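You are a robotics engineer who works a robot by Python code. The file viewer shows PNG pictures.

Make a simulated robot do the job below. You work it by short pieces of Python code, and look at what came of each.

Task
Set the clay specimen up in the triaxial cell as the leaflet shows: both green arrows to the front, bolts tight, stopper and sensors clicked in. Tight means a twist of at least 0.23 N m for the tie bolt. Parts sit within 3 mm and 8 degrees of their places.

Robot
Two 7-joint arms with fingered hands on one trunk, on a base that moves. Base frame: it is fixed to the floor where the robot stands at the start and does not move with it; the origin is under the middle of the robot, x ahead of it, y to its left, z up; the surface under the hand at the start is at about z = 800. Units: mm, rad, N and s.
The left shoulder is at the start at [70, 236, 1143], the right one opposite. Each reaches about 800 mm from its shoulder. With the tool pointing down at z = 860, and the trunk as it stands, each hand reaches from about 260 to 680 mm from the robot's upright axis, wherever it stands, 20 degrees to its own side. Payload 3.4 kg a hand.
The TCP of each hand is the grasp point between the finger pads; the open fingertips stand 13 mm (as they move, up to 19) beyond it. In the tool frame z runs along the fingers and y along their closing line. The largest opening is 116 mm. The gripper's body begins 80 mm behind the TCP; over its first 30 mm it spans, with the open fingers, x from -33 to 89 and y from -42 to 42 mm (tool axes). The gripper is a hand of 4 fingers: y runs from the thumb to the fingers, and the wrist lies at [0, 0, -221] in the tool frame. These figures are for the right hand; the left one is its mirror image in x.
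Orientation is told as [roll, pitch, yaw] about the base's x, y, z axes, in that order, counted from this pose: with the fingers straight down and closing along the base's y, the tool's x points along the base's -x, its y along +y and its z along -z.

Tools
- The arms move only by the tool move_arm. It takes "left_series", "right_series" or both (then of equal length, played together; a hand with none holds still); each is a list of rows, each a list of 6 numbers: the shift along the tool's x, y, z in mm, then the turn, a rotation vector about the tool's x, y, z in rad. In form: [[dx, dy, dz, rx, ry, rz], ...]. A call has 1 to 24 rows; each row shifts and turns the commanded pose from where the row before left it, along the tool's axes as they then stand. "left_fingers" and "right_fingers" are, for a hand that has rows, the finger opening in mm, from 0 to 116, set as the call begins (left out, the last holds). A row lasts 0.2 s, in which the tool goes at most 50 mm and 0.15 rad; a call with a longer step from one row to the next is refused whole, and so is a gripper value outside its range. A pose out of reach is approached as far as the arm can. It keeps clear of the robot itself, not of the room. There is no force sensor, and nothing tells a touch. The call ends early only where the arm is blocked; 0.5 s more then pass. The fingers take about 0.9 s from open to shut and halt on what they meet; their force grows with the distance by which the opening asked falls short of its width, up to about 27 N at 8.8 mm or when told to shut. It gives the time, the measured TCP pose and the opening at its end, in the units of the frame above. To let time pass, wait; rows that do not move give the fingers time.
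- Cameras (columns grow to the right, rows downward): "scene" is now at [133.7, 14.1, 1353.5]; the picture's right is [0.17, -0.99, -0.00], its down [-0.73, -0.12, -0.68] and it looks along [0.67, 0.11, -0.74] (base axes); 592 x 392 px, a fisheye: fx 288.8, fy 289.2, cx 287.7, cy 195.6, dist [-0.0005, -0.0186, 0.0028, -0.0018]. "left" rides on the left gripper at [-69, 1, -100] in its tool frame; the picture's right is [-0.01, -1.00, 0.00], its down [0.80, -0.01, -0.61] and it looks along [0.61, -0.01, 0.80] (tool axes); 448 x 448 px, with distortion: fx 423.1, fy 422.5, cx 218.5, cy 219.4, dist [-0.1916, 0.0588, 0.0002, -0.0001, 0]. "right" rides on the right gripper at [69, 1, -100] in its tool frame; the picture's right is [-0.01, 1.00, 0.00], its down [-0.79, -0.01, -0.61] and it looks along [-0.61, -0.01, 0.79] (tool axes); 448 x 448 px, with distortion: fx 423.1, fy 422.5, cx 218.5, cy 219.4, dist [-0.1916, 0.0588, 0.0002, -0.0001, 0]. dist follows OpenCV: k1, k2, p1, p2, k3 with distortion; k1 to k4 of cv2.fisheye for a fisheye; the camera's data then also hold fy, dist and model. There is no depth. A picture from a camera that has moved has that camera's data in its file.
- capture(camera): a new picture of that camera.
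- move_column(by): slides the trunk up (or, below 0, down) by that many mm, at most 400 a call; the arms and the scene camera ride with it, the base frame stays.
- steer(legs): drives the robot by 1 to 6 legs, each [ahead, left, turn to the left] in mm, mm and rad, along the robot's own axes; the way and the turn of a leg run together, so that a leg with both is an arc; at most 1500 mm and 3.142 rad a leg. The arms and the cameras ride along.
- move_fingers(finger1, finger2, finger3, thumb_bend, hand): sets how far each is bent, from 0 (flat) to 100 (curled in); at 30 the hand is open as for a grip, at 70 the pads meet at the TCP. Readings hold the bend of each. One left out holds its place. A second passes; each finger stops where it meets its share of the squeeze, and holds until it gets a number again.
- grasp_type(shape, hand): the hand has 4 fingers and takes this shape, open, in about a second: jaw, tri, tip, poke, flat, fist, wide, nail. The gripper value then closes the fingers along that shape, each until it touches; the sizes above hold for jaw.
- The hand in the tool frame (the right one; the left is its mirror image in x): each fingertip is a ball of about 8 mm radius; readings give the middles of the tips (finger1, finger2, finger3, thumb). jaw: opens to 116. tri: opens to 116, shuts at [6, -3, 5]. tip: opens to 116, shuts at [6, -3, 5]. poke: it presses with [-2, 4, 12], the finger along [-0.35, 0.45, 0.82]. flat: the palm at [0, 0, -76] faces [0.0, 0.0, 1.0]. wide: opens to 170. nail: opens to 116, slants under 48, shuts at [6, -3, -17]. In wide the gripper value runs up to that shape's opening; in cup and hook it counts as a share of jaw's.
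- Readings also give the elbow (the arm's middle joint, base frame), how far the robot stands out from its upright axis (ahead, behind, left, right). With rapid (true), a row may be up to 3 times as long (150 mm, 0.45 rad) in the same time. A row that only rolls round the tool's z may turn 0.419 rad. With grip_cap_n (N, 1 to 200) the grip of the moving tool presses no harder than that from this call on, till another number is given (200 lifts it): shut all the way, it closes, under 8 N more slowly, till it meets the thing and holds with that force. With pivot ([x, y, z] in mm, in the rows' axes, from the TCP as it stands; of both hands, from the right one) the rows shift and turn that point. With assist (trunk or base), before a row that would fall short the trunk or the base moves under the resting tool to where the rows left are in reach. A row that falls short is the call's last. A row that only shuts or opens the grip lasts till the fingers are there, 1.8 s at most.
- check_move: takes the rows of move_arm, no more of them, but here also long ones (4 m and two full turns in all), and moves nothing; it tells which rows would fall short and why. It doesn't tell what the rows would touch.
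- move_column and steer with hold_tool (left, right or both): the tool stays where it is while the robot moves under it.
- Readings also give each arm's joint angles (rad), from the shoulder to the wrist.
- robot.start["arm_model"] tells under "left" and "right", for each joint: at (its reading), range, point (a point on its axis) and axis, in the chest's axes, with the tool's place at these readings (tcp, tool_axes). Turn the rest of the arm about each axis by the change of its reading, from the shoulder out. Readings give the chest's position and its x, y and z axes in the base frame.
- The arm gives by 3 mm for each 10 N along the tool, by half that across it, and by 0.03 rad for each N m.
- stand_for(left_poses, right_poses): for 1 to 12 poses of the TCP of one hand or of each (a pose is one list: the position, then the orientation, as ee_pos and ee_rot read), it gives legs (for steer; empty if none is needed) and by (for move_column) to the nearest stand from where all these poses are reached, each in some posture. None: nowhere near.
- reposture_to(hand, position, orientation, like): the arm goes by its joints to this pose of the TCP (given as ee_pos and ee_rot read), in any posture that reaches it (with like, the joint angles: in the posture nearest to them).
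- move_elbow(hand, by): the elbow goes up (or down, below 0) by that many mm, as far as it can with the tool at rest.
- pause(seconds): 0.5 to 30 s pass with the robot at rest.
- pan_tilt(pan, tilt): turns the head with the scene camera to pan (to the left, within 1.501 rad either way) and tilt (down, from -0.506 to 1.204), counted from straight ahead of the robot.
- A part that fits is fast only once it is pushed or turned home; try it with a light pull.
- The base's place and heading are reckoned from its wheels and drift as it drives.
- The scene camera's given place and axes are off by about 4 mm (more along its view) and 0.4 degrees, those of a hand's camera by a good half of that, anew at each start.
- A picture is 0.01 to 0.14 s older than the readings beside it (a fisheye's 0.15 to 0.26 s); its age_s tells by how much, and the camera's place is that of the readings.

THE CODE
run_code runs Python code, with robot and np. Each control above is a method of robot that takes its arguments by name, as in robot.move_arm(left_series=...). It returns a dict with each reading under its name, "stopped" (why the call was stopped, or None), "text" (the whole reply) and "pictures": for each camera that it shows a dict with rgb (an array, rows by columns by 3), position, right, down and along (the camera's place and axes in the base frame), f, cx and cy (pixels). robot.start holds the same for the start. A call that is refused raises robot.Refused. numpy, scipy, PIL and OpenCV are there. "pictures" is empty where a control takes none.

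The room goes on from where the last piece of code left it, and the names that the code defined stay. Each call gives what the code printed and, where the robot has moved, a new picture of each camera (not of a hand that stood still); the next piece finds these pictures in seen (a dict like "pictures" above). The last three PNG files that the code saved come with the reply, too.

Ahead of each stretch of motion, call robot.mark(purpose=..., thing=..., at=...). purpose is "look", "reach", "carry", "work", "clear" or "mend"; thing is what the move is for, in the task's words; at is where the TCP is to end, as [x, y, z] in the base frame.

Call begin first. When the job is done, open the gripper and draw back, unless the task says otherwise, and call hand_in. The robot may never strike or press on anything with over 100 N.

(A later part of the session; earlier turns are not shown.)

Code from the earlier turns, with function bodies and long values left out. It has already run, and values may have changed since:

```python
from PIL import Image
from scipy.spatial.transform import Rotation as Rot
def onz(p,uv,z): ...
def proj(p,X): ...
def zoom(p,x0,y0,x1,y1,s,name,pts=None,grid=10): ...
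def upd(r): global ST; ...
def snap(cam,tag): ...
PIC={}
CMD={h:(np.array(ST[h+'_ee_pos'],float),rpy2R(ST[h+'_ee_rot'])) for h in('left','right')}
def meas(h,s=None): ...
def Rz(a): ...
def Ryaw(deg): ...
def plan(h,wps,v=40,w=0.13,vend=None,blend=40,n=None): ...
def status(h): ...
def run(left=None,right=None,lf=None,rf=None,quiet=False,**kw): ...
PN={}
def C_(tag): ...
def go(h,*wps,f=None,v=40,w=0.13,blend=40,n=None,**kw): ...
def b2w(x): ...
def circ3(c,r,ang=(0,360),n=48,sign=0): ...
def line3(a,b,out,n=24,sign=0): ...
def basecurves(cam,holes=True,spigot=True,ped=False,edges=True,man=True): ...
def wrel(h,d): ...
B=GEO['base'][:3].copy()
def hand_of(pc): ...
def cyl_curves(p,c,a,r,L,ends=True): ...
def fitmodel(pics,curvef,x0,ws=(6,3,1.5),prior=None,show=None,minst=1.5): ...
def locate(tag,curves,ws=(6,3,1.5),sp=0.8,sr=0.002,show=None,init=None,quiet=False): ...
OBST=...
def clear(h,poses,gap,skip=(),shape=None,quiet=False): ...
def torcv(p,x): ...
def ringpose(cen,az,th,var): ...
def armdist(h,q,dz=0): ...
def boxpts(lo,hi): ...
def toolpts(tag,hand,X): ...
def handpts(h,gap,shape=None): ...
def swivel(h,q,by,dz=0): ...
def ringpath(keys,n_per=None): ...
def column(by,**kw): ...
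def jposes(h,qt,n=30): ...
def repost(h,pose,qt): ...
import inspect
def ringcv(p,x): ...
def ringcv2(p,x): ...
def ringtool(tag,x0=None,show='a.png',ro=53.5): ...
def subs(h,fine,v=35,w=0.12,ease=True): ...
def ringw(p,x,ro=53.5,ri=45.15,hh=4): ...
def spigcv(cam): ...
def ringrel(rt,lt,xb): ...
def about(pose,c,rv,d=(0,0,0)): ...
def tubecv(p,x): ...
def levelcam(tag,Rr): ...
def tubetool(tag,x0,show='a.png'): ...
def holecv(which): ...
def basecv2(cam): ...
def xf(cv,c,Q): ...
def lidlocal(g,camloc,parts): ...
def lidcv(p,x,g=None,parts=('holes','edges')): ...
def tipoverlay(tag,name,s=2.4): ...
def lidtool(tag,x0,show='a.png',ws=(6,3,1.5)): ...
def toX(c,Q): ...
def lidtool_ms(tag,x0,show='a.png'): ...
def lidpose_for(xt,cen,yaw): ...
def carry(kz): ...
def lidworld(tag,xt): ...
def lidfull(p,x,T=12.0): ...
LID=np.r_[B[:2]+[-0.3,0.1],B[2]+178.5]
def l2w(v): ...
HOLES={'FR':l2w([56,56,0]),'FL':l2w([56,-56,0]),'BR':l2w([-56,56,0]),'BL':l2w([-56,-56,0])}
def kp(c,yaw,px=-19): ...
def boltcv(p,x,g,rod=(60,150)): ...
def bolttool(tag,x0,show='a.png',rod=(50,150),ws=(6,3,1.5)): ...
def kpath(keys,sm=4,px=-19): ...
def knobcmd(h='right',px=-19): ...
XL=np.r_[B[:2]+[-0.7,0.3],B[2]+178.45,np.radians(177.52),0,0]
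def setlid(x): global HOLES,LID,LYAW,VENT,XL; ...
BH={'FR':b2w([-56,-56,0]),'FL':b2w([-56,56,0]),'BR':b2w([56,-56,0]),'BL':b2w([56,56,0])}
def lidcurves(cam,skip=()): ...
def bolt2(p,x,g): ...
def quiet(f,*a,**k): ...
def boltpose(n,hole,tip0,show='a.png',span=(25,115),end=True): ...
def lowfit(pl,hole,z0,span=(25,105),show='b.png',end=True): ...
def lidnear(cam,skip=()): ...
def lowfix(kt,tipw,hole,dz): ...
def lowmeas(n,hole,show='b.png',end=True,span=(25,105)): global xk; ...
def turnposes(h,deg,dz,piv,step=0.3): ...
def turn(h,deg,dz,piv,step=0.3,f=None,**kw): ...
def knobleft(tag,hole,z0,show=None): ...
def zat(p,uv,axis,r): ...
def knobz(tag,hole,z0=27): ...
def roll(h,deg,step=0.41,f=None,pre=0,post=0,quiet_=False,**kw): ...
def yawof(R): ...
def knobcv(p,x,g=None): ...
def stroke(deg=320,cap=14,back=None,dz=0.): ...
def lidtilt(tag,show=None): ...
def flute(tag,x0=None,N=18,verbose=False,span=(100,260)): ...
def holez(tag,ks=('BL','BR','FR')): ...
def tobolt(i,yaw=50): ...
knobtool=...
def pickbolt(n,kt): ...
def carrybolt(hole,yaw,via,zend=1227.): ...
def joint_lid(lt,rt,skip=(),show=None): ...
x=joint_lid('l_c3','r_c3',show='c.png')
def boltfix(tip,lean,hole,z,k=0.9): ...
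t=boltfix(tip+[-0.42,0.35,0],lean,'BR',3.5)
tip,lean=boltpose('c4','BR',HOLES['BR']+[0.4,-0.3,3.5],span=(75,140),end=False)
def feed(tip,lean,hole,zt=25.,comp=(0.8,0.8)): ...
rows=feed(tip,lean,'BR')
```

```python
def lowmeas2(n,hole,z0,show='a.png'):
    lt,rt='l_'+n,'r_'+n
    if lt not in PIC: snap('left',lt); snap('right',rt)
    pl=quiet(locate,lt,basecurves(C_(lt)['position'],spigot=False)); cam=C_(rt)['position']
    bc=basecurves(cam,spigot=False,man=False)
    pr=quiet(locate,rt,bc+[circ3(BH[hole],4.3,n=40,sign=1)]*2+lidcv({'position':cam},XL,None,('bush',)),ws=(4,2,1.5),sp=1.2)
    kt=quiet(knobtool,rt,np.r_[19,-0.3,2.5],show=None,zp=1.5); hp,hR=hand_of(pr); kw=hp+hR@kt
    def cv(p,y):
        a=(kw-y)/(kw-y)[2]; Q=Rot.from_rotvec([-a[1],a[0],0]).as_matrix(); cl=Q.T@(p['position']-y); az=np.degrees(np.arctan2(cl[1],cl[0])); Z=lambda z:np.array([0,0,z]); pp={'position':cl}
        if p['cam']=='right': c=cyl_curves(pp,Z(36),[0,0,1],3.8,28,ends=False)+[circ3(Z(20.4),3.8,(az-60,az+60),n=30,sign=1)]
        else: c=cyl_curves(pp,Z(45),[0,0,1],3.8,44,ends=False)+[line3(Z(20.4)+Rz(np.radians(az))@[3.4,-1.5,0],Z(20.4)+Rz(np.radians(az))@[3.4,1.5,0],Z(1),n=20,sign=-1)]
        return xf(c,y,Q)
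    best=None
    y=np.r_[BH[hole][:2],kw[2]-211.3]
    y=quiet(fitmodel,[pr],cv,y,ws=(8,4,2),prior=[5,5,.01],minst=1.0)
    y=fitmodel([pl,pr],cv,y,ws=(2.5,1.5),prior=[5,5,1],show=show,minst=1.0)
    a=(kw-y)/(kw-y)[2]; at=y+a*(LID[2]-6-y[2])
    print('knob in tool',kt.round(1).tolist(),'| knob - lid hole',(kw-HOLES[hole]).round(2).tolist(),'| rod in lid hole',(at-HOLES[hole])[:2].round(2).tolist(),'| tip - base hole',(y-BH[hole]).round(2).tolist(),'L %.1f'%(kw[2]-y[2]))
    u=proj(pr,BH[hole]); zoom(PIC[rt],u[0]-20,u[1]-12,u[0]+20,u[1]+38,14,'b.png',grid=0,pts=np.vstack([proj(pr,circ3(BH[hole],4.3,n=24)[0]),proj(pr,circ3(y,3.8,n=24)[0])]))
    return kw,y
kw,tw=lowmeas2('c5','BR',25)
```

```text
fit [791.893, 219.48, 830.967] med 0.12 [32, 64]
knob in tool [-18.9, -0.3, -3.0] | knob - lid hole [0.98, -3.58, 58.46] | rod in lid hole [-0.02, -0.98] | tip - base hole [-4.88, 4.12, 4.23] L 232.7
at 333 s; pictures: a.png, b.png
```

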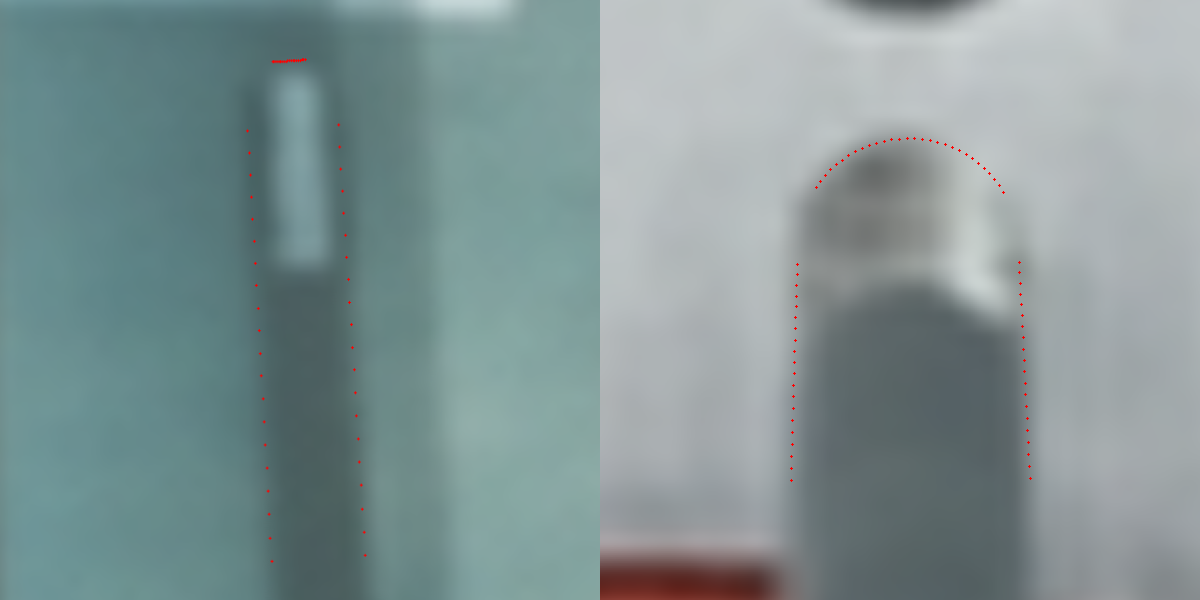

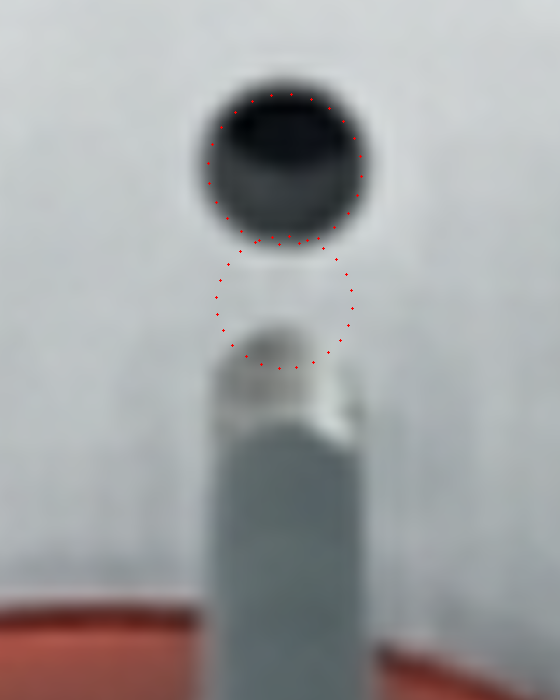

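```python
from scipy.ndimage import map_coordinates
def lowmeas2(n,hole,show='a.png',ring=True):
    lt,rt='l_'+n,'r_'+n
    if lt not in PIC: snap('left',lt); snap('right',rt)
    pl=quiet(locate,lt,basecurves(C_(lt)['position'],spigot=False)); cam=C_(rt)['position']
    bc=basecurves(cam,spigot=False,man=False,holes=False)+[circ3(BH[k],4.7,n=24,sign=1) for k in BH]
    pr=quiet(locate,rt,bc+lidcv({'position':cam},XL,None,('bush',)),ws=(4,2,1.5),sp=1.2)
    kt=quiet(knobtool,rt,np.r_[19,-0.3,2.5],show=None,zp=1.5); hp,hR=hand_of(pr); kw=hp+hR@kt; z0=kw[2]-211.3
    g=PIC[rt]['rgb'].astype(float).mean(2); uc=int(round(proj(pr,np.r_[BH[hole][:2],z0+40])[0]))
    row=g[80:86,uc-14:uc+15].mean(0); w_=np.clip(np.percentile(row,80)-row-15,0,None); uc=uc-14+(w_@np.arange(29))/w_.sum()
    prof=g[:90,int(uc)-2:int(uc)+4].mean(1); ref=np.median(prof[78:88]); v=88
    while v>40 and prof[v]<ref+22: v-=1
    vb=v+0.5; q=onz(pr,np.array([[uc,vb]]),z0+20.4)[0]; d=(pr['position']-q)[:2]; y=np.r_[q[:2]-3.8*d/np.linalg.norm(d),z0]
    def cv(p,y):
        y=np.array(y); a=(kw-y)/(kw-y)[2]; Q=Rot.from_rotvec([-a[1],a[0],0]).as_matrix(); cl=Q.T@(p['position']-y); az=np.degrees(np.arctan2(cl[1],cl[0])); Z=lambda z:np.array([0,0,z]); pp={'position':cl}
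        if p['cam']=='right': c=cyl_curves(pp,Z(40),[0,0,1],3.9,26,ends=False)+[circ3(Z(20.4),3.9,(az-55,az+55),n=30,sign=1)]
        else: c=cyl_curves(pp,Z(45),[0,0,1],3.8,44,ends=False)+[line3(Z(20.4)+Rz(np.radians(az))@[3.4,-1.5,0],Z(20.4)+Rz(np.radians(az))@[3.4,1.5,0],Z(1),n=20,sign=-1)]
        return xf(c,y,Q)
    yr=quiet(fitmodel,[pr],lambda p,t:cv(p,np.r_[t,z0]),y[:2],ws=(2.5,1.5),minst=1.0)
    y=fitmodel([pl,pr],cv,np.r_[yr,z0],ws=(2,1.5),prior=[5,5,1],show=show,minst=1.0)
    a=(kw-y)/(kw-y)[2]; at=y+a*(LID[2]-6-y[2])
    print('right only',(yr-BH[hole][:2]).round(2).tolist(),'knob in tool',kt.round(1).tolist(),'| knob - lid hole',(kw-HOLES[hole]).round(2).tolist(),'| rod in lid hole',(at-HOLES[hole])[:2].round(2).tolist(),'| tip - base hole',(y-BH[hole]).round(2).tolist(),'L %.1f'%(kw[2]-y[2]))
    u=proj(pr,BH[hole]); zoom(PIC[rt],u[0]-20,u[1]-12,u[0]+20,u[1]+38,14,'b.png',grid=0,pts=np.vstack([proj(pr,circ3(BH[hole],4.7,n=24)[0]),proj(pr,circ3(y,3.8,n=24)[0])]))
    return kw,y
kw,tw=lowmeas2('c5','BR'); print(PN['r_c5'])
```

```text
Traceback (most recent call last):
  File "code209", line 25, in <module>
    kw,tw=lowmeas2('c5','BR'); print(PN['r_c5'])
          ~~~~~~~~^^^^^^^^^^^
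  File "code209", line 13, in lowmeas2
    vb=v+0.5; q=onz(pr,np.array([[uc,vb]]),z0+20.4)[0]; d=(pr['position']-q)[:2]; y=np.r_[q[:2]-3.8*d/np.linalg.norm(d),z0]
                                                                                          ~^^^^
IndexError: invalid index to scalar variable.
at 333 s; pictures: none, as the robot has not moved
```

```python
src=inspect.getsource(lowmeas2).replace("q=onz(pr,np.array([[uc,vb]]),z0+20.4)[0]","q=np.array(onz(pr,np.array([[uc,vb]]),z0+20.4)).reshape(-1)")
exec(src)
kw,tw=lowmeas2('c5','BR'); print(PN['r_c5'])
```

```text
fit [792.371, 218.684, 850.742] med 0.16 [60, 66]
right only [-3.89, 2.96] knob in tool [-18.9, -0.3, -3.0] | knob - lid hole [0.98, -3.56, 58.45] | rod in lid hole [0.04, -0.96] | tip - base hole [-4.4, 3.32, 24.0] L 212.9
[ 0.9 -0.7  2.1 -0.  -0.   0. ]
at 333 s; pictures: a.png, b.png
```

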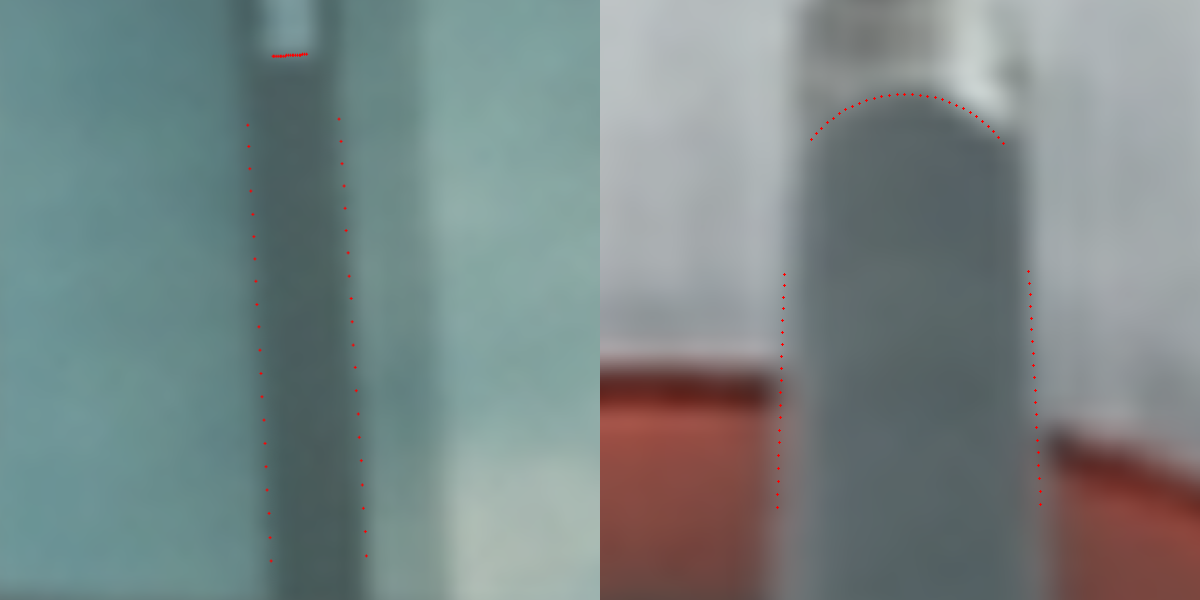

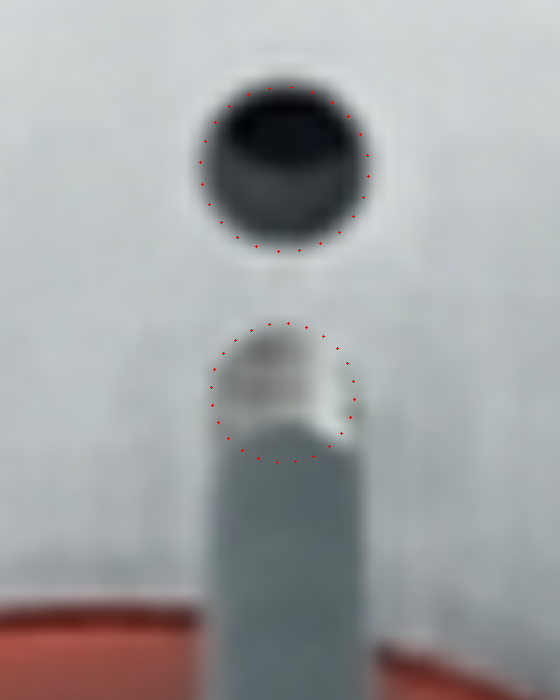

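```python
def lowmove(kw,tw,hole,zt,extra=(0,0)):
    want=(HOLES[hole]-BH[hole])[:2]/178.5; dz=B[2]+zt-tw[2]; aim=HOLES[hole][:2]+want*(kw[2]+dz-LID[2]+6)
    d=np.r_[aim-kw[:2]+extra,dz]; print('move',d.round(2).tolist()); n=3 if abs(dz)>8 else 2
    return run(right=[wrel('right',[d[0],d[1],dz*(i+1)/n]) for i in range(n)])
lowmove(kw,tw,'BR',6); kw,tw=lowmeas2('c6','BR')
```

```text
move [-1.57, 3.11, -18.0]
right t 333.9 pos [ 808.6  201.4 1041.9] rpy [-0.014, -0.008, 2.448] off [-0.7 -0.3 -0.2] [-0.003, -0.0, 0.005] gap 21.8 
   q [1.501, 0.173, -1.894, 1.461, 1.536, -1.213, -2.723] elbow [702.3, -70.4, 1365.7] chest [362.5, 188.9, 1394.2] 
   tips [[19.4, 5.2, -1.2], [-18.8, 20.4, 3.7], [-19.0, -20.7, 3.5], [19.6, -9.1, 1.1]] [73.0, 62.0, 62.0, 65.0] 
fit [795.229, 216.979, 832.356] med 0.10 [60, 69]
right only [-1.26, 1.37] knob in tool [-19.2, -0.2, -2.4] | knob - lid hole [-0.48, -0.91, 39.52] | rod in lid hole [-0.23, -0.0] | tip - base hole [-1.54, 1.62, 5.62] L 212.3
at 334 s; pictures: scene, right, a.png, b.png
```

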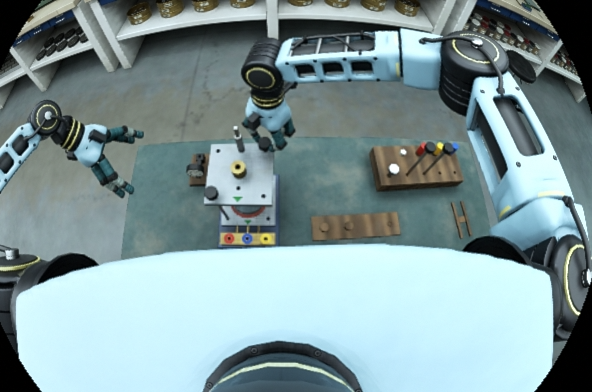

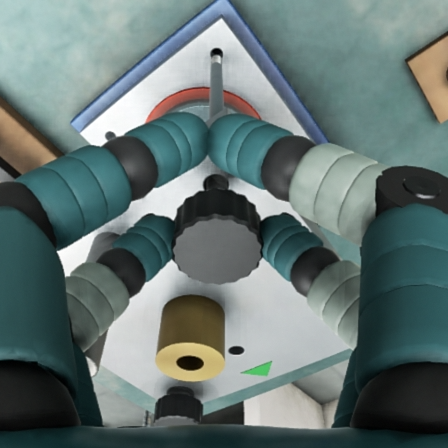

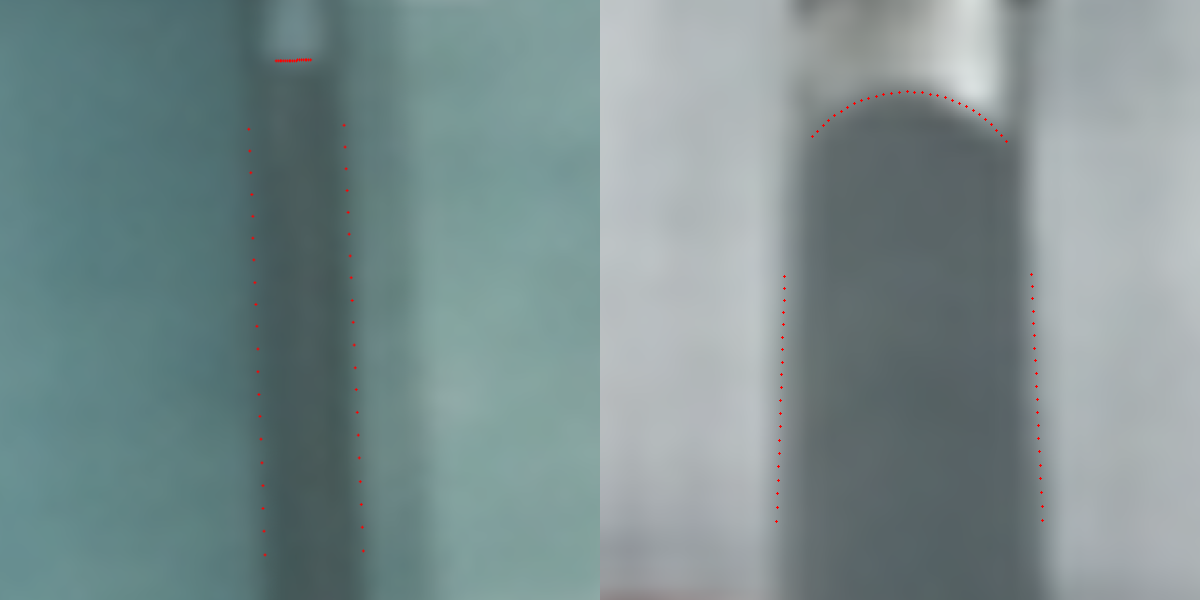

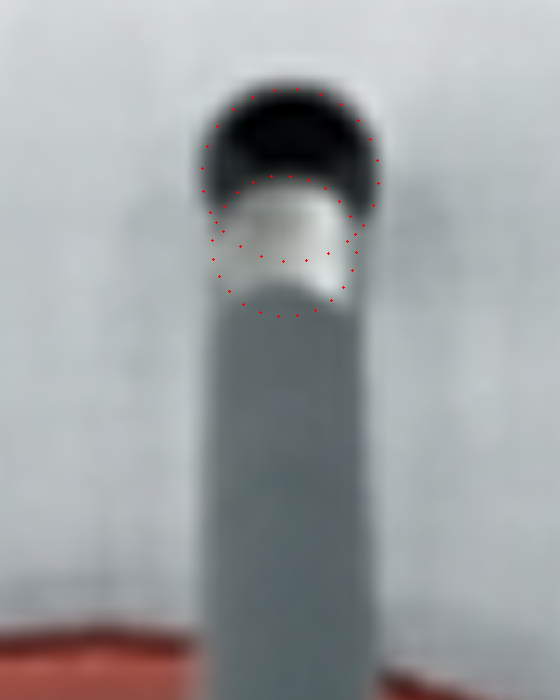

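```python
def enter(kw,tw,hole,g=1.1,pre=1.5):
    e=(tw-BH[hole]); dl=g*e[:2]/212; c=CMD['right'][0]+CMD['right'][1]@[-19.2,-0.3,-2.5]; t=about(CMD['right'],c,[-dl[1],dl[0],0],[0,0,0]); h=e[2]
    zs=[max(h-4,0)*0.6,max(h-2,0),h+0.5,h+2.8,h+4.3+pre]; return run(right=[(t[0]+[0,0,-z],t[1]) for z in zs])
enter(kw,tw,'BR'); kw,tw=lowmeas2('c7','BR')
```

```text
right t 335.3 pos [ 809.2  202.5 1031.2] rpy [-0.011, 0.004, 2.448] off [-0.2  0.8  0.3] [-0.004, 0.001, 0.004] gap 21.8 
   q [1.484, 0.159, -1.906, 1.44, 1.518, -1.204, -2.719] elbow [700.7, -70.5, 1359.6] chest [362.4, 188.9, 1394.3] 
   tips [[19.4, 5.2, -1.2], [-18.8, 20.4, 3.7], [-19.0, -20.7, 3.5], [19.6, -9.1, 1.1]] [73.0, 62.0, 62.0, 65.0] 
fit [796.008, 214.918, 821.584] med 0.12 [60, 70]
right only [-0.33, -0.84] knob in tool [-19.0, -0.3, -2.7] | knob - lid hole [-0.1, -1.02, 29.5] | rod in lid hole [0.17, -0.64] | tip - base hole [-0.76, -0.44, -5.16] L 213.1
at 335 s; pictures: scene, right, a.png, b.png
```

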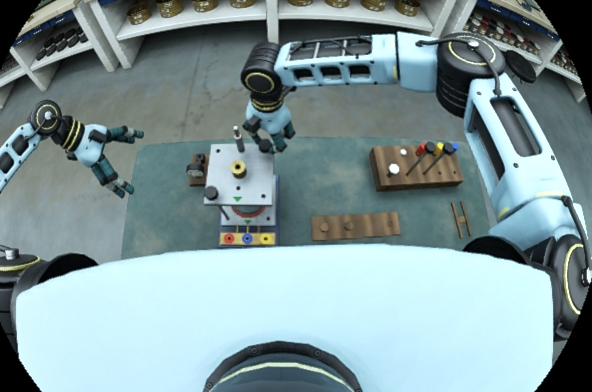

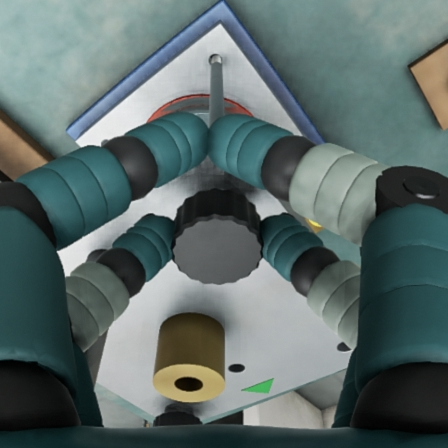

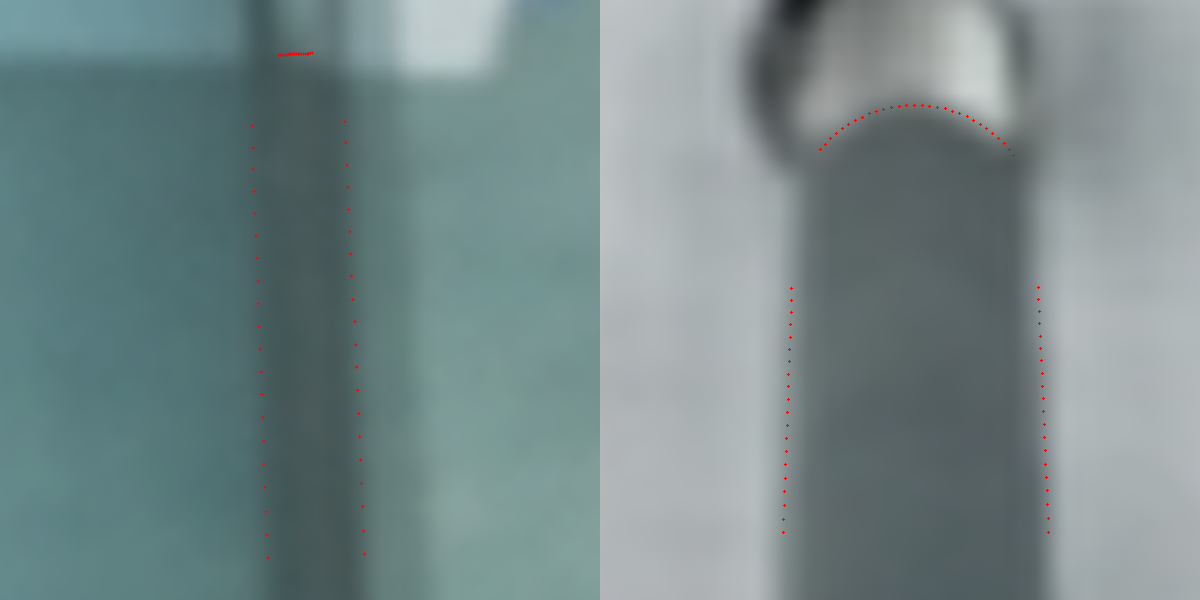

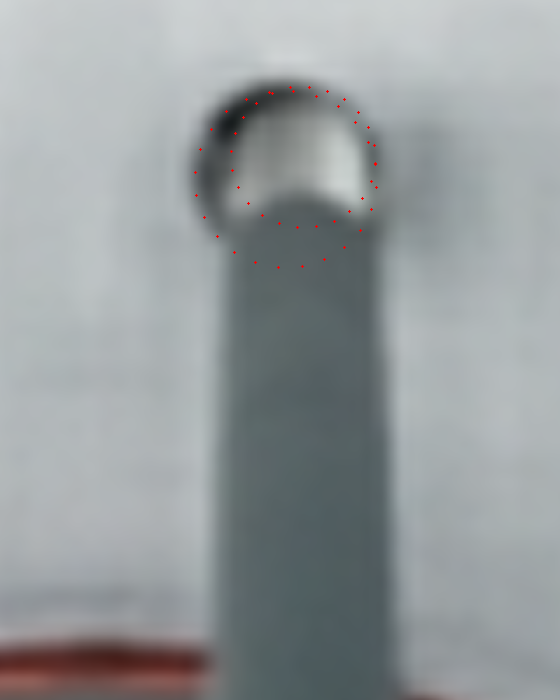

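```python
PIV=[-19.2,-0.3,0]
def upright(kw,hole,over=1.15,dz=-0.7):
    d=(BH[hole][:2]-kw[:2])*over; p,R=CMD['right']; c=p+R@np.array(PIV); Rn=Ryaw(yawof(R)); t=(c+np.r_[d,dz]-Rn@np.array(PIV),Rn); print('shift',d.round(2).tolist())
    return plan('right',[t],n=3)
ps=upright(kw,'BR'); keep=CMD['right']; CMD['right']=ps[-1]; ps2,_=turnposes('right',112,0.4,PIV,step=0.146); CMD['right']=keep
OBST['post']=(b2w([58.4,0,0])[:2],8,LID[2],LID[2]+93); c_=clear('right',ps+ps2,22)
if c_['post'][0]>=4:
    robot.mark(purpose='work',thing='tie bolt',at=[float(a) for a in ps2[-1][0]])
    r=run(right=ps+ps2)
    snap('left','l_c8'); snap('right','r_c8'); x=joint_lid('l_c8','r_c8',show='c.png')
    knobleft('l_c7','BR',-5); knobleft('l_c8','BR',-5)
```

```text
shift [2.7, 3.14]
clearance {'post': (12, 17), 'bush': (22, 15), 'tube': (24, 17), 'lid': (11, 17)}
right t 339.4 pos [ 781.1  208.3 1031.3] rpy [-0.001, 0.006, 0.493] off [ 0.6 -0.3  1.5] [-0.004, 0.005, 0.004] gap 21.8 
   q [1.478, 0.161, -1.902, 1.529, 1.489, -1.227, -0.672] elbow [697.3, -68.1, 1361.0] chest [362.5, 189.8, 1394.3] 
   tips [[19.4, 5.2, -1.2], [-19.4, 18.3, 4.1], [-19.5, -20.5, 4.2], [19.6, -9.1, 1.1]] [73.0, 63.0, 62.0, 65.0] 
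fit [743.024, 273.906, 3.085] med 0.27 [119, 3]
lid [-0.53, -0.1] 176.78
l_c7 tip depth 4.40 dx -0.60 | lid [-0.92, -1.0] [176.29, -0.34, -0.32]
l_c8 tip depth 5.20 dx 0.92 | lid [-0.6, -0.44] [176.88, -0.3, -0.25]
at 339 s; pictures: scene, right, c.png
```

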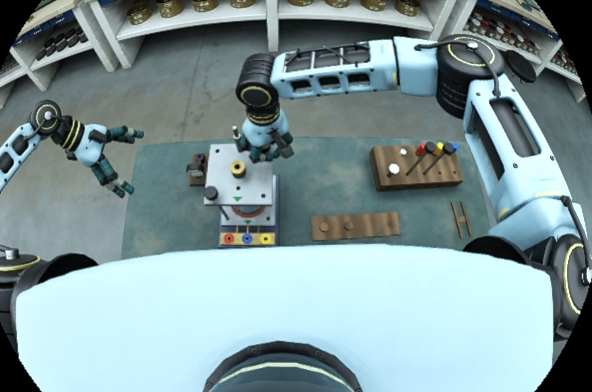

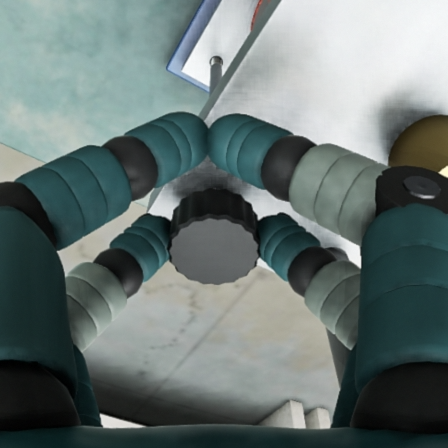

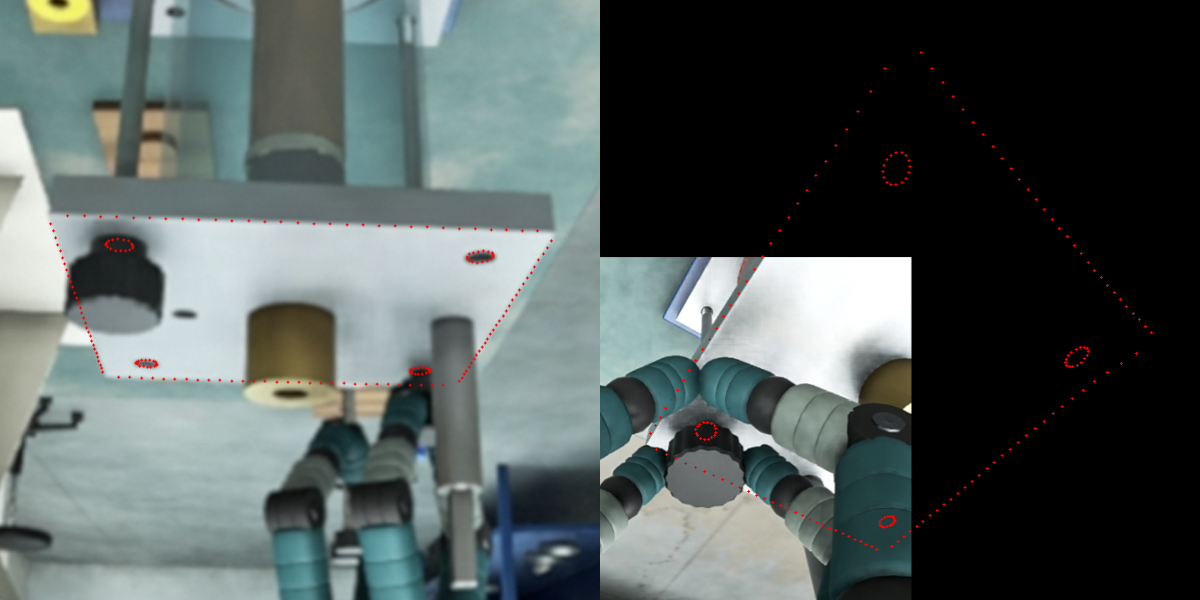

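```python
setlid(np.r_[B[:2]+[-0.55,-0.3],XL[2],np.radians(176.85),0,0])
p,R=CMD['right']; c=p+R@np.array(PIV); print(c-BH['BR'],c[2]-LID[2])
ps=[CMD['right']]+plan('right',[(p+[0,0,14],R),(c+[0,-4,30],Ryaw(87))],v=25,w=0.14,blend=8)
c_=clear('right',ps,44)
if c_['post'][0]>=4:
    r=run(right=ps,rf=44)
    r=upd(robot.grasp_type(shape='poke',hand='right')); status('right')
    snap('left','l_c9'); snap('right','r_c9'); zoom(PIC['l_c9'],170,230,350,420,5,'b.png',grid=0); tipoverlay('r_c9','a.png',2)
```

```text
[  0.8   2.  203.1] 24.618544567159915
clearance {'post': (11, 1), 'bush': (14, 0), 'tube': (23, 0), 'lid': (11, 0)}
right t 342.7 pos [ 796.6  214.5 1060.8] rpy [0.007, 0.006, 1.522] off [-0.9  1.1  1. ] [-0.006, 0.007, 0.004] gap 44.1 
   q [1.517, 0.143, -1.861, 1.477, 1.548, -1.274, -1.756] elbow [700.9, -63.8, 1373.3] chest [361.3, 190.1, 1398.0] 
   tips [[19.0, 30.1, 5.8], [-18.8, 29.7, 5.1], [-19.7, -29.8, 5.1], [19.3, -29.8, 5.0]] [55.0, 55.0, 55.0, 55.0] 
right t 344.3 pos [ 796.6  214.4 1060.7] rpy [0.007, 0.006, 1.523] off [-0.9  1.   0.9] [-0.006, 0.007, 0.005] gap 0.0 
   q [1.517, 0.143, -1.862, 1.477, 1.546, -1.274, -1.756] elbow [700.9, -63.8, 1373.3] chest [361.3, 190.1, 1398.0] 
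   tips [[17.9, 10.9, -17.3], [-18.5, 10.4, -17.3], [-18.4, -10.8, -16.9], [2.5, 3.1, 4.7]] [73.0, 73.0, 73.0, 29.0]
at 344 s; pictures: scene, right, b.png, a.png
```

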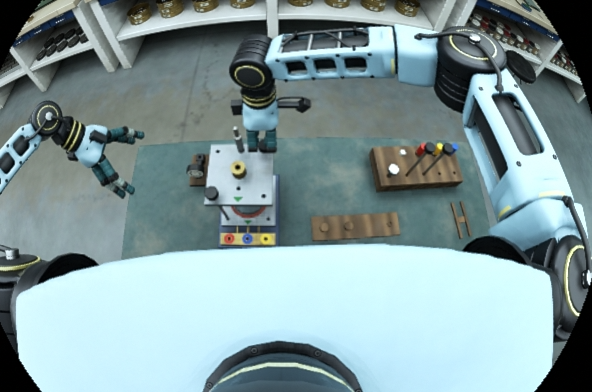

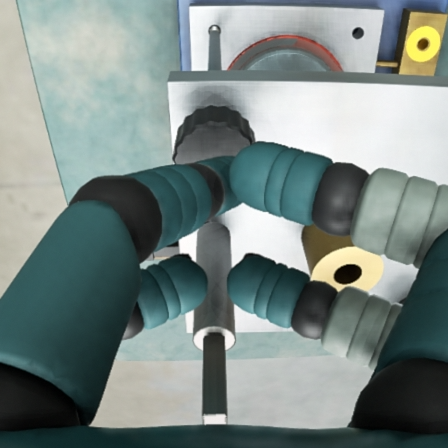

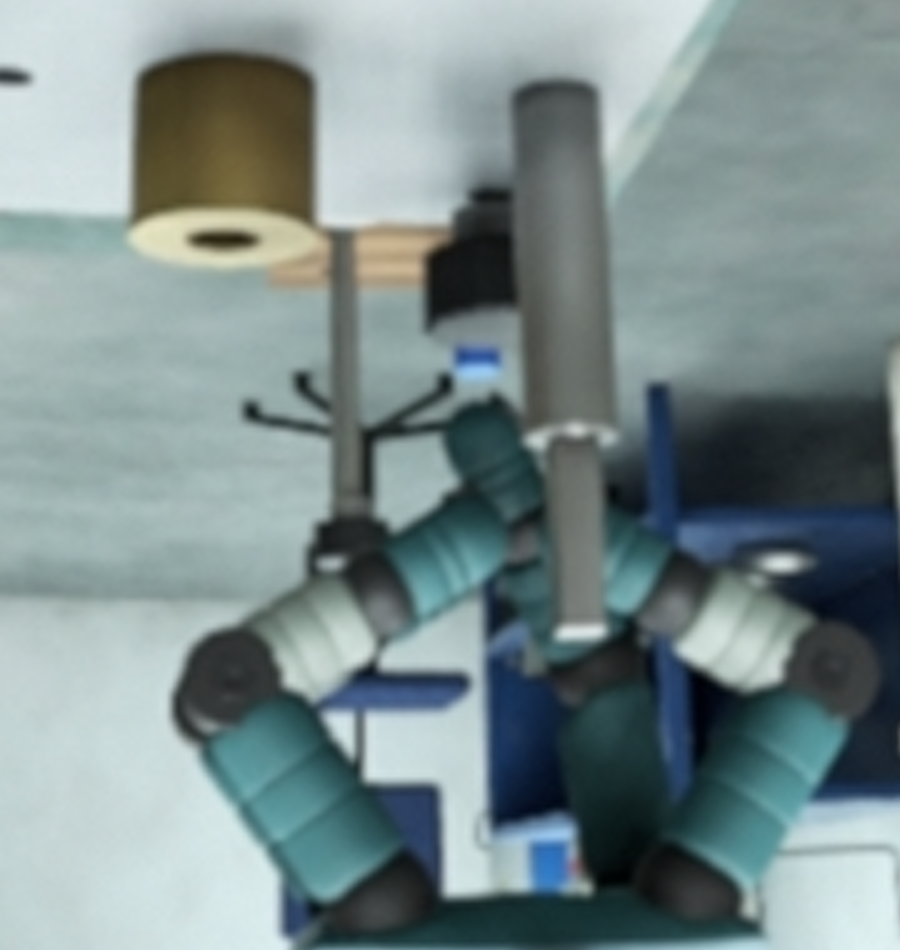

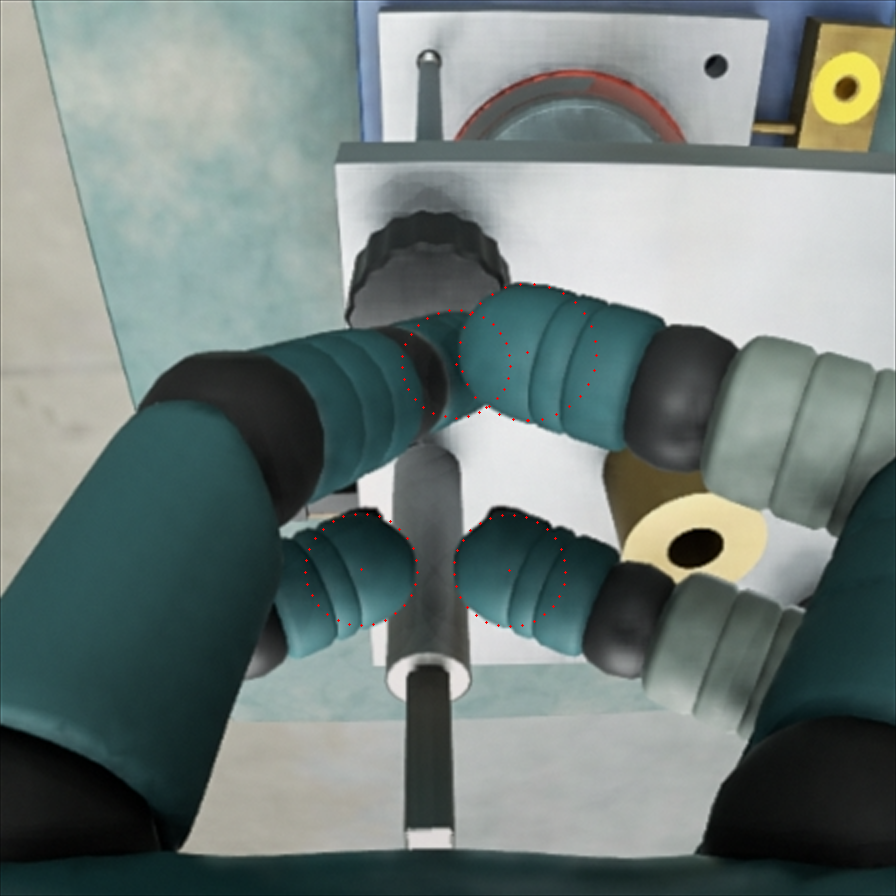

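```python
cam=C_('r_c9')['position']
pr=locate('r_c9',basecurves(cam,spigot=False)+lidcv({'position':cam},XL,None,('bush','post')),sp=1.2); hp,hR=hand_of(pr); print(hp-CMD['right'][0])
y=fitmodel([pr],lambda p,y:[knobcv(p,np.r_[y[:2],LID[2]+28.4])[1]],BH['BR'][:2],ws=(5,3,2),prior=[2,2]); print('knob',y-BH['BR'][:2])
pl=quiet(locate,'l_c9',basecurves(C_('l_c9')['position'],spigot=False))
for t in ('l_c9',): knobz(t,'BR',28); knobz(t,'FL',23)
nail=hp+hR@[-0.5,0.5,14]; print('nail over lid',nail[2]-LID[2], nail[:2]-BH['BR'][:2])
zoom(PIC['l_c9'],245,262,290,335,14,'b.png',grid=5,pts=np.vstack([proj(pl,nail)[None],proj(pl,circ3(np.r_[BH['BR'][:2],LID[2]+28.2],14,n=24)[0])]))
```

```text
r_c9 located: pn [0.48, -0.3, 0.14] [ 2.5 -0.2  0.1] inliers 129 / 166 rms 0.26
[-1.1 -1.3  1.1]
fit [797.014, 214.82] med 0.49 [40]
knob [ 0.2 -0.5]
l_c9 knob top 28.15
l_c9 knob top 23.09
nail over lid 41.72803682120525 [-0.9 -2.9]
at 344 s; pictures: b.png
```

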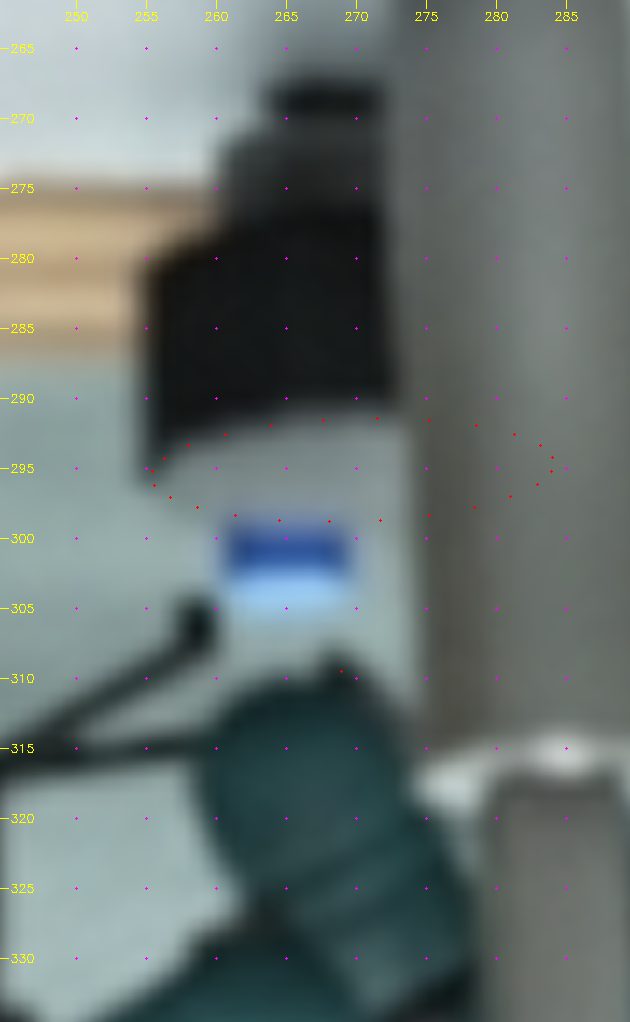

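```python
kc=np.r_[BH['BR'][:2]+[0.2,-0.3]]; off=CMD['right'][0]-np.r_[nail[:2],LID[2]+40.5]   # commanded TCP minus nail
def crank(kc,off,z0,turns,rho=9.,a0=-90.,per=12,pitch=1.25):
    R=CMD['right'][1]; out=[]
    for i in range(1,int(round(turns*per))+1):
        a=np.radians(a0-360*i/per); out.append((np.r_[kc+rho*np.array([np.cos(a),np.sin(a)]),LID[2]+z0-pitch*i/per]+off,R))
    return out
R=CMD['right'][1]; st=np.r_[kc+[0,-9],LID[2]+28.2]+off
ps=[(st+[0,0,5],R),(st+[0,0,0.5],R),(st+[0,0,-2.2],R)]+crank(kc,off,26.0,1)
robot.mark(purpose='work',thing='tie bolt',at=[float(a) for a in ps[-1][0]])
r=run(right=ps)
snap('left','l_c10'); snap('right','r_c10'); knobz('l_c10','BR',27.5); knobleft('l_c9','BR',-5); knobleft('l_c10','BR',-6)
a=zoom(PIC['l_c9'],245,262,290,335,12,'b.png',grid=5); b=zoom(PIC['l_c10'],245,262,290,335,12,'b.png',grid=5); Image.fromarray(np.hstack([a,b])).save('b.png')
```

```text
right t 348.0 pos [ 796.2  209.7 1051.6] rpy [-0.002, -0.007, 1.523] off [-2.5  2.8  7.5] [0.007, -0.002, 0.005] gap 0.0 
   q [1.489, 0.166, -1.859, 1.485, 1.511, -1.255, -1.761] elbow [698.6, -68.7, 1362.0] chest [358.9, 190.8, 1397.1] 
   tips [[19.1, 13.2, -20.9], [-18.9, 12.7, -20.7], [-19.3, -13.0, -21.3], [-0.5, -3.2, 8.2]] [73.0, 73.0, 73.0, 12.0] 
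l_c10 knob top 26.83
l_c9 tip depth 4.75 dx 0.22 | lid [-0.65, -0.47] [176.92, -0.33, -0.3]
l_c10 tip depth 5.20 dx 0.08 | lid [-0.64, -0.45] [176.81, -0.39, -0.26]
at 348 s; pictures: scene, right, b.png
```

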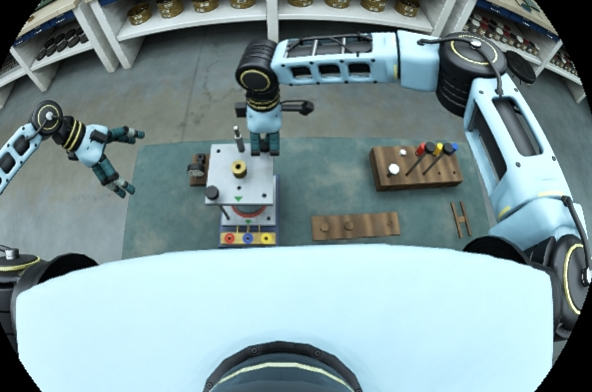

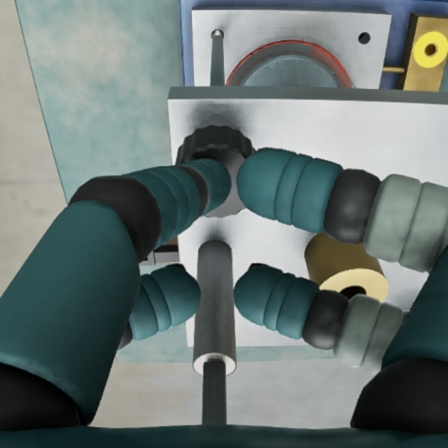

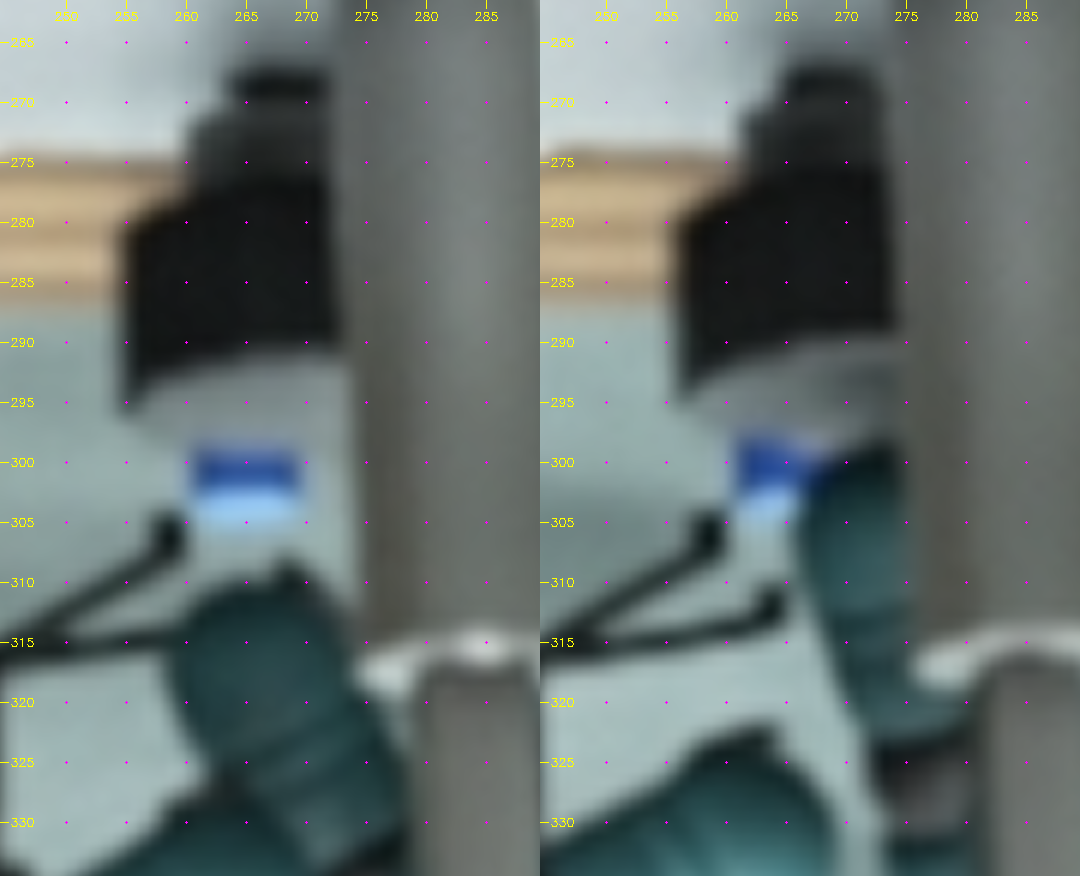

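```python
R=CMD['right'][1]; NT=np.array([-2.5,-6,17.]); zc=CMD['right'][0][2]+6.6-(LID[2]+26.83)
off=np.r_[-(R@NT)[:2]+[1.1,1.3],zc]; print(off)
a0=-45.; st=np.r_[kc+8*np.array([np.cos(np.radians(a0)),np.sin(np.radians(a0))]),LID[2]+26.83-2.5]+off; print(st-CMD['right'][0])
ps=[(st,R)]+crank(kc,off,26.83-2.5,23/12,rho=8.5,a0=a0)
r=run(right=ps)
snap('left','l_c11'); snap('right','r_c11'); knobz('l_c11','BR',24.5); holez('l_c11',('BL','FR'))
zoom(PIC['l_c11'],245,262,290,335,12,'b.png',grid=5)
```

```text
[-5.  -0.9 18.6]
[-1.1  1.6  4.1]
right t 353.5 pos [ 798.5  215.3 1048.7] rpy [0.001, -0.003, 1.521] off [-1.7  3.3  2.9] [0.003, 0.001, 0.003] gap 0.0 
   q [1.47, 0.145, -1.852, 1.452, 1.506, -1.264, -1.77] elbow [701.1, -66.4, 1367.4] chest [359.4, 191.4, 1398.8] 
   tips [[19.1, 13.2, -20.9], [-18.9, 12.7, -20.7], [-19.3, -13.0, -21.3], [0.7, 1.5, 4.9]] [73.0, 73.0, 73.0, 30.0] 
l_c11 knob top 26.47
l_c11 {'BL': [-0.09, 0.4], 'FR': [-0.24, 0.25]}
at 354 s; pictures: scene, right, b.png
```

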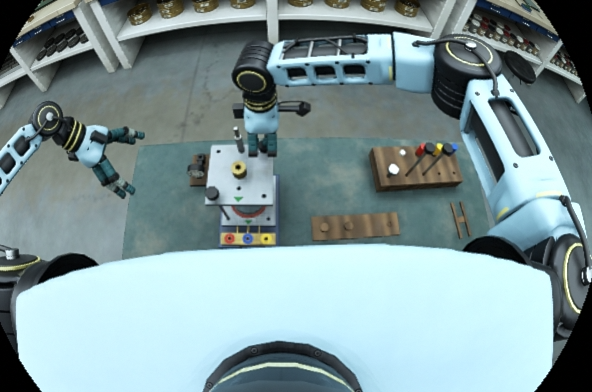

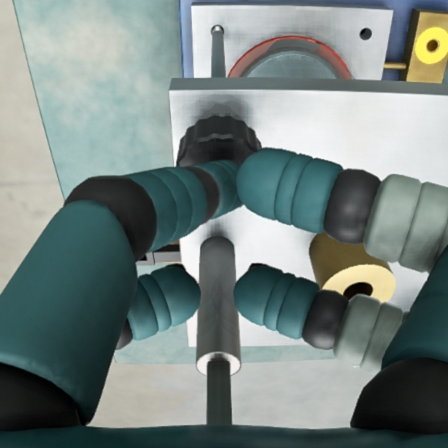

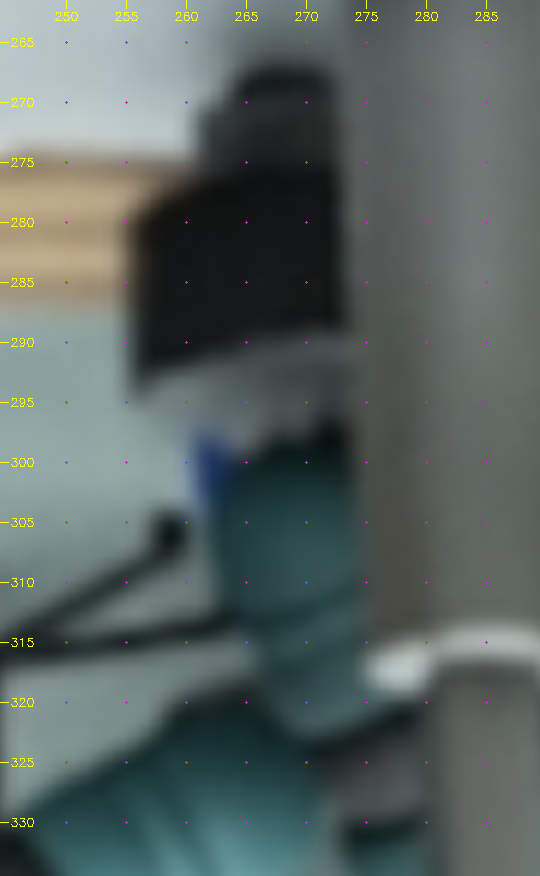

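```python
robot.mark(purpose='work',thing='tie bolt',at=[float(a) for a in CMD['right'][0]])
NT=np.array([-1.4,-0.3,15.]); zc=CMD['right'][0][2]+2.0-(LID[2]+26.47)
off=np.r_[-(R@NT)[:2]+[1.1,1.0],zc]; print(off)
a0=0.; st=np.r_[kc+[9.5,0],LID[2]+26.47]+off
ps=[wrel('right',[0,0,4.5]),(st+[0,0,2],R),(st+[0,0,-2.2],R)]+crank(kc,off,26.47-2.2,1.5,rho=9.8,a0=a0)
r=run(right=ps)
snap('left','l_c12'); snap('right','r_c12'); knobz('l_c12','BR',25); holez('l_c12',('BL','FR'))
zoom(PIC['l_c12'],245,262,290,335,12,'b.png',grid=5)
```

```text
[ 0.7 -0.4 16.1]
right t 358.4 pos [ 790.   211.1 1049.9] rpy [-0.013, 0.005, 1.517] off [ 2.1 -3.6  6.2] [-0.006, -0.013, -0.001] gap 0.0 
   q [1.499, 0.147, -1.878, 1.504, 1.504, -1.253, -1.714] elbow [700.4, -62.6, 1369.7] chest [361.0, 188.5, 1398.4] 
   tips [[19.1, 13.2, -20.9], [-18.9, 12.7, -20.7], [-19.3, -13.0, -21.3], [2.0, -8.3, 8.3]] [73.0, 73.0, 73.0, 27.0] 
l_c12 knob top 26.49
l_c12 {'BL': [-0.05, 0.06], 'FR': [0.02, 0.06]}
at 358 s; pictures: scene, right, b.png
```

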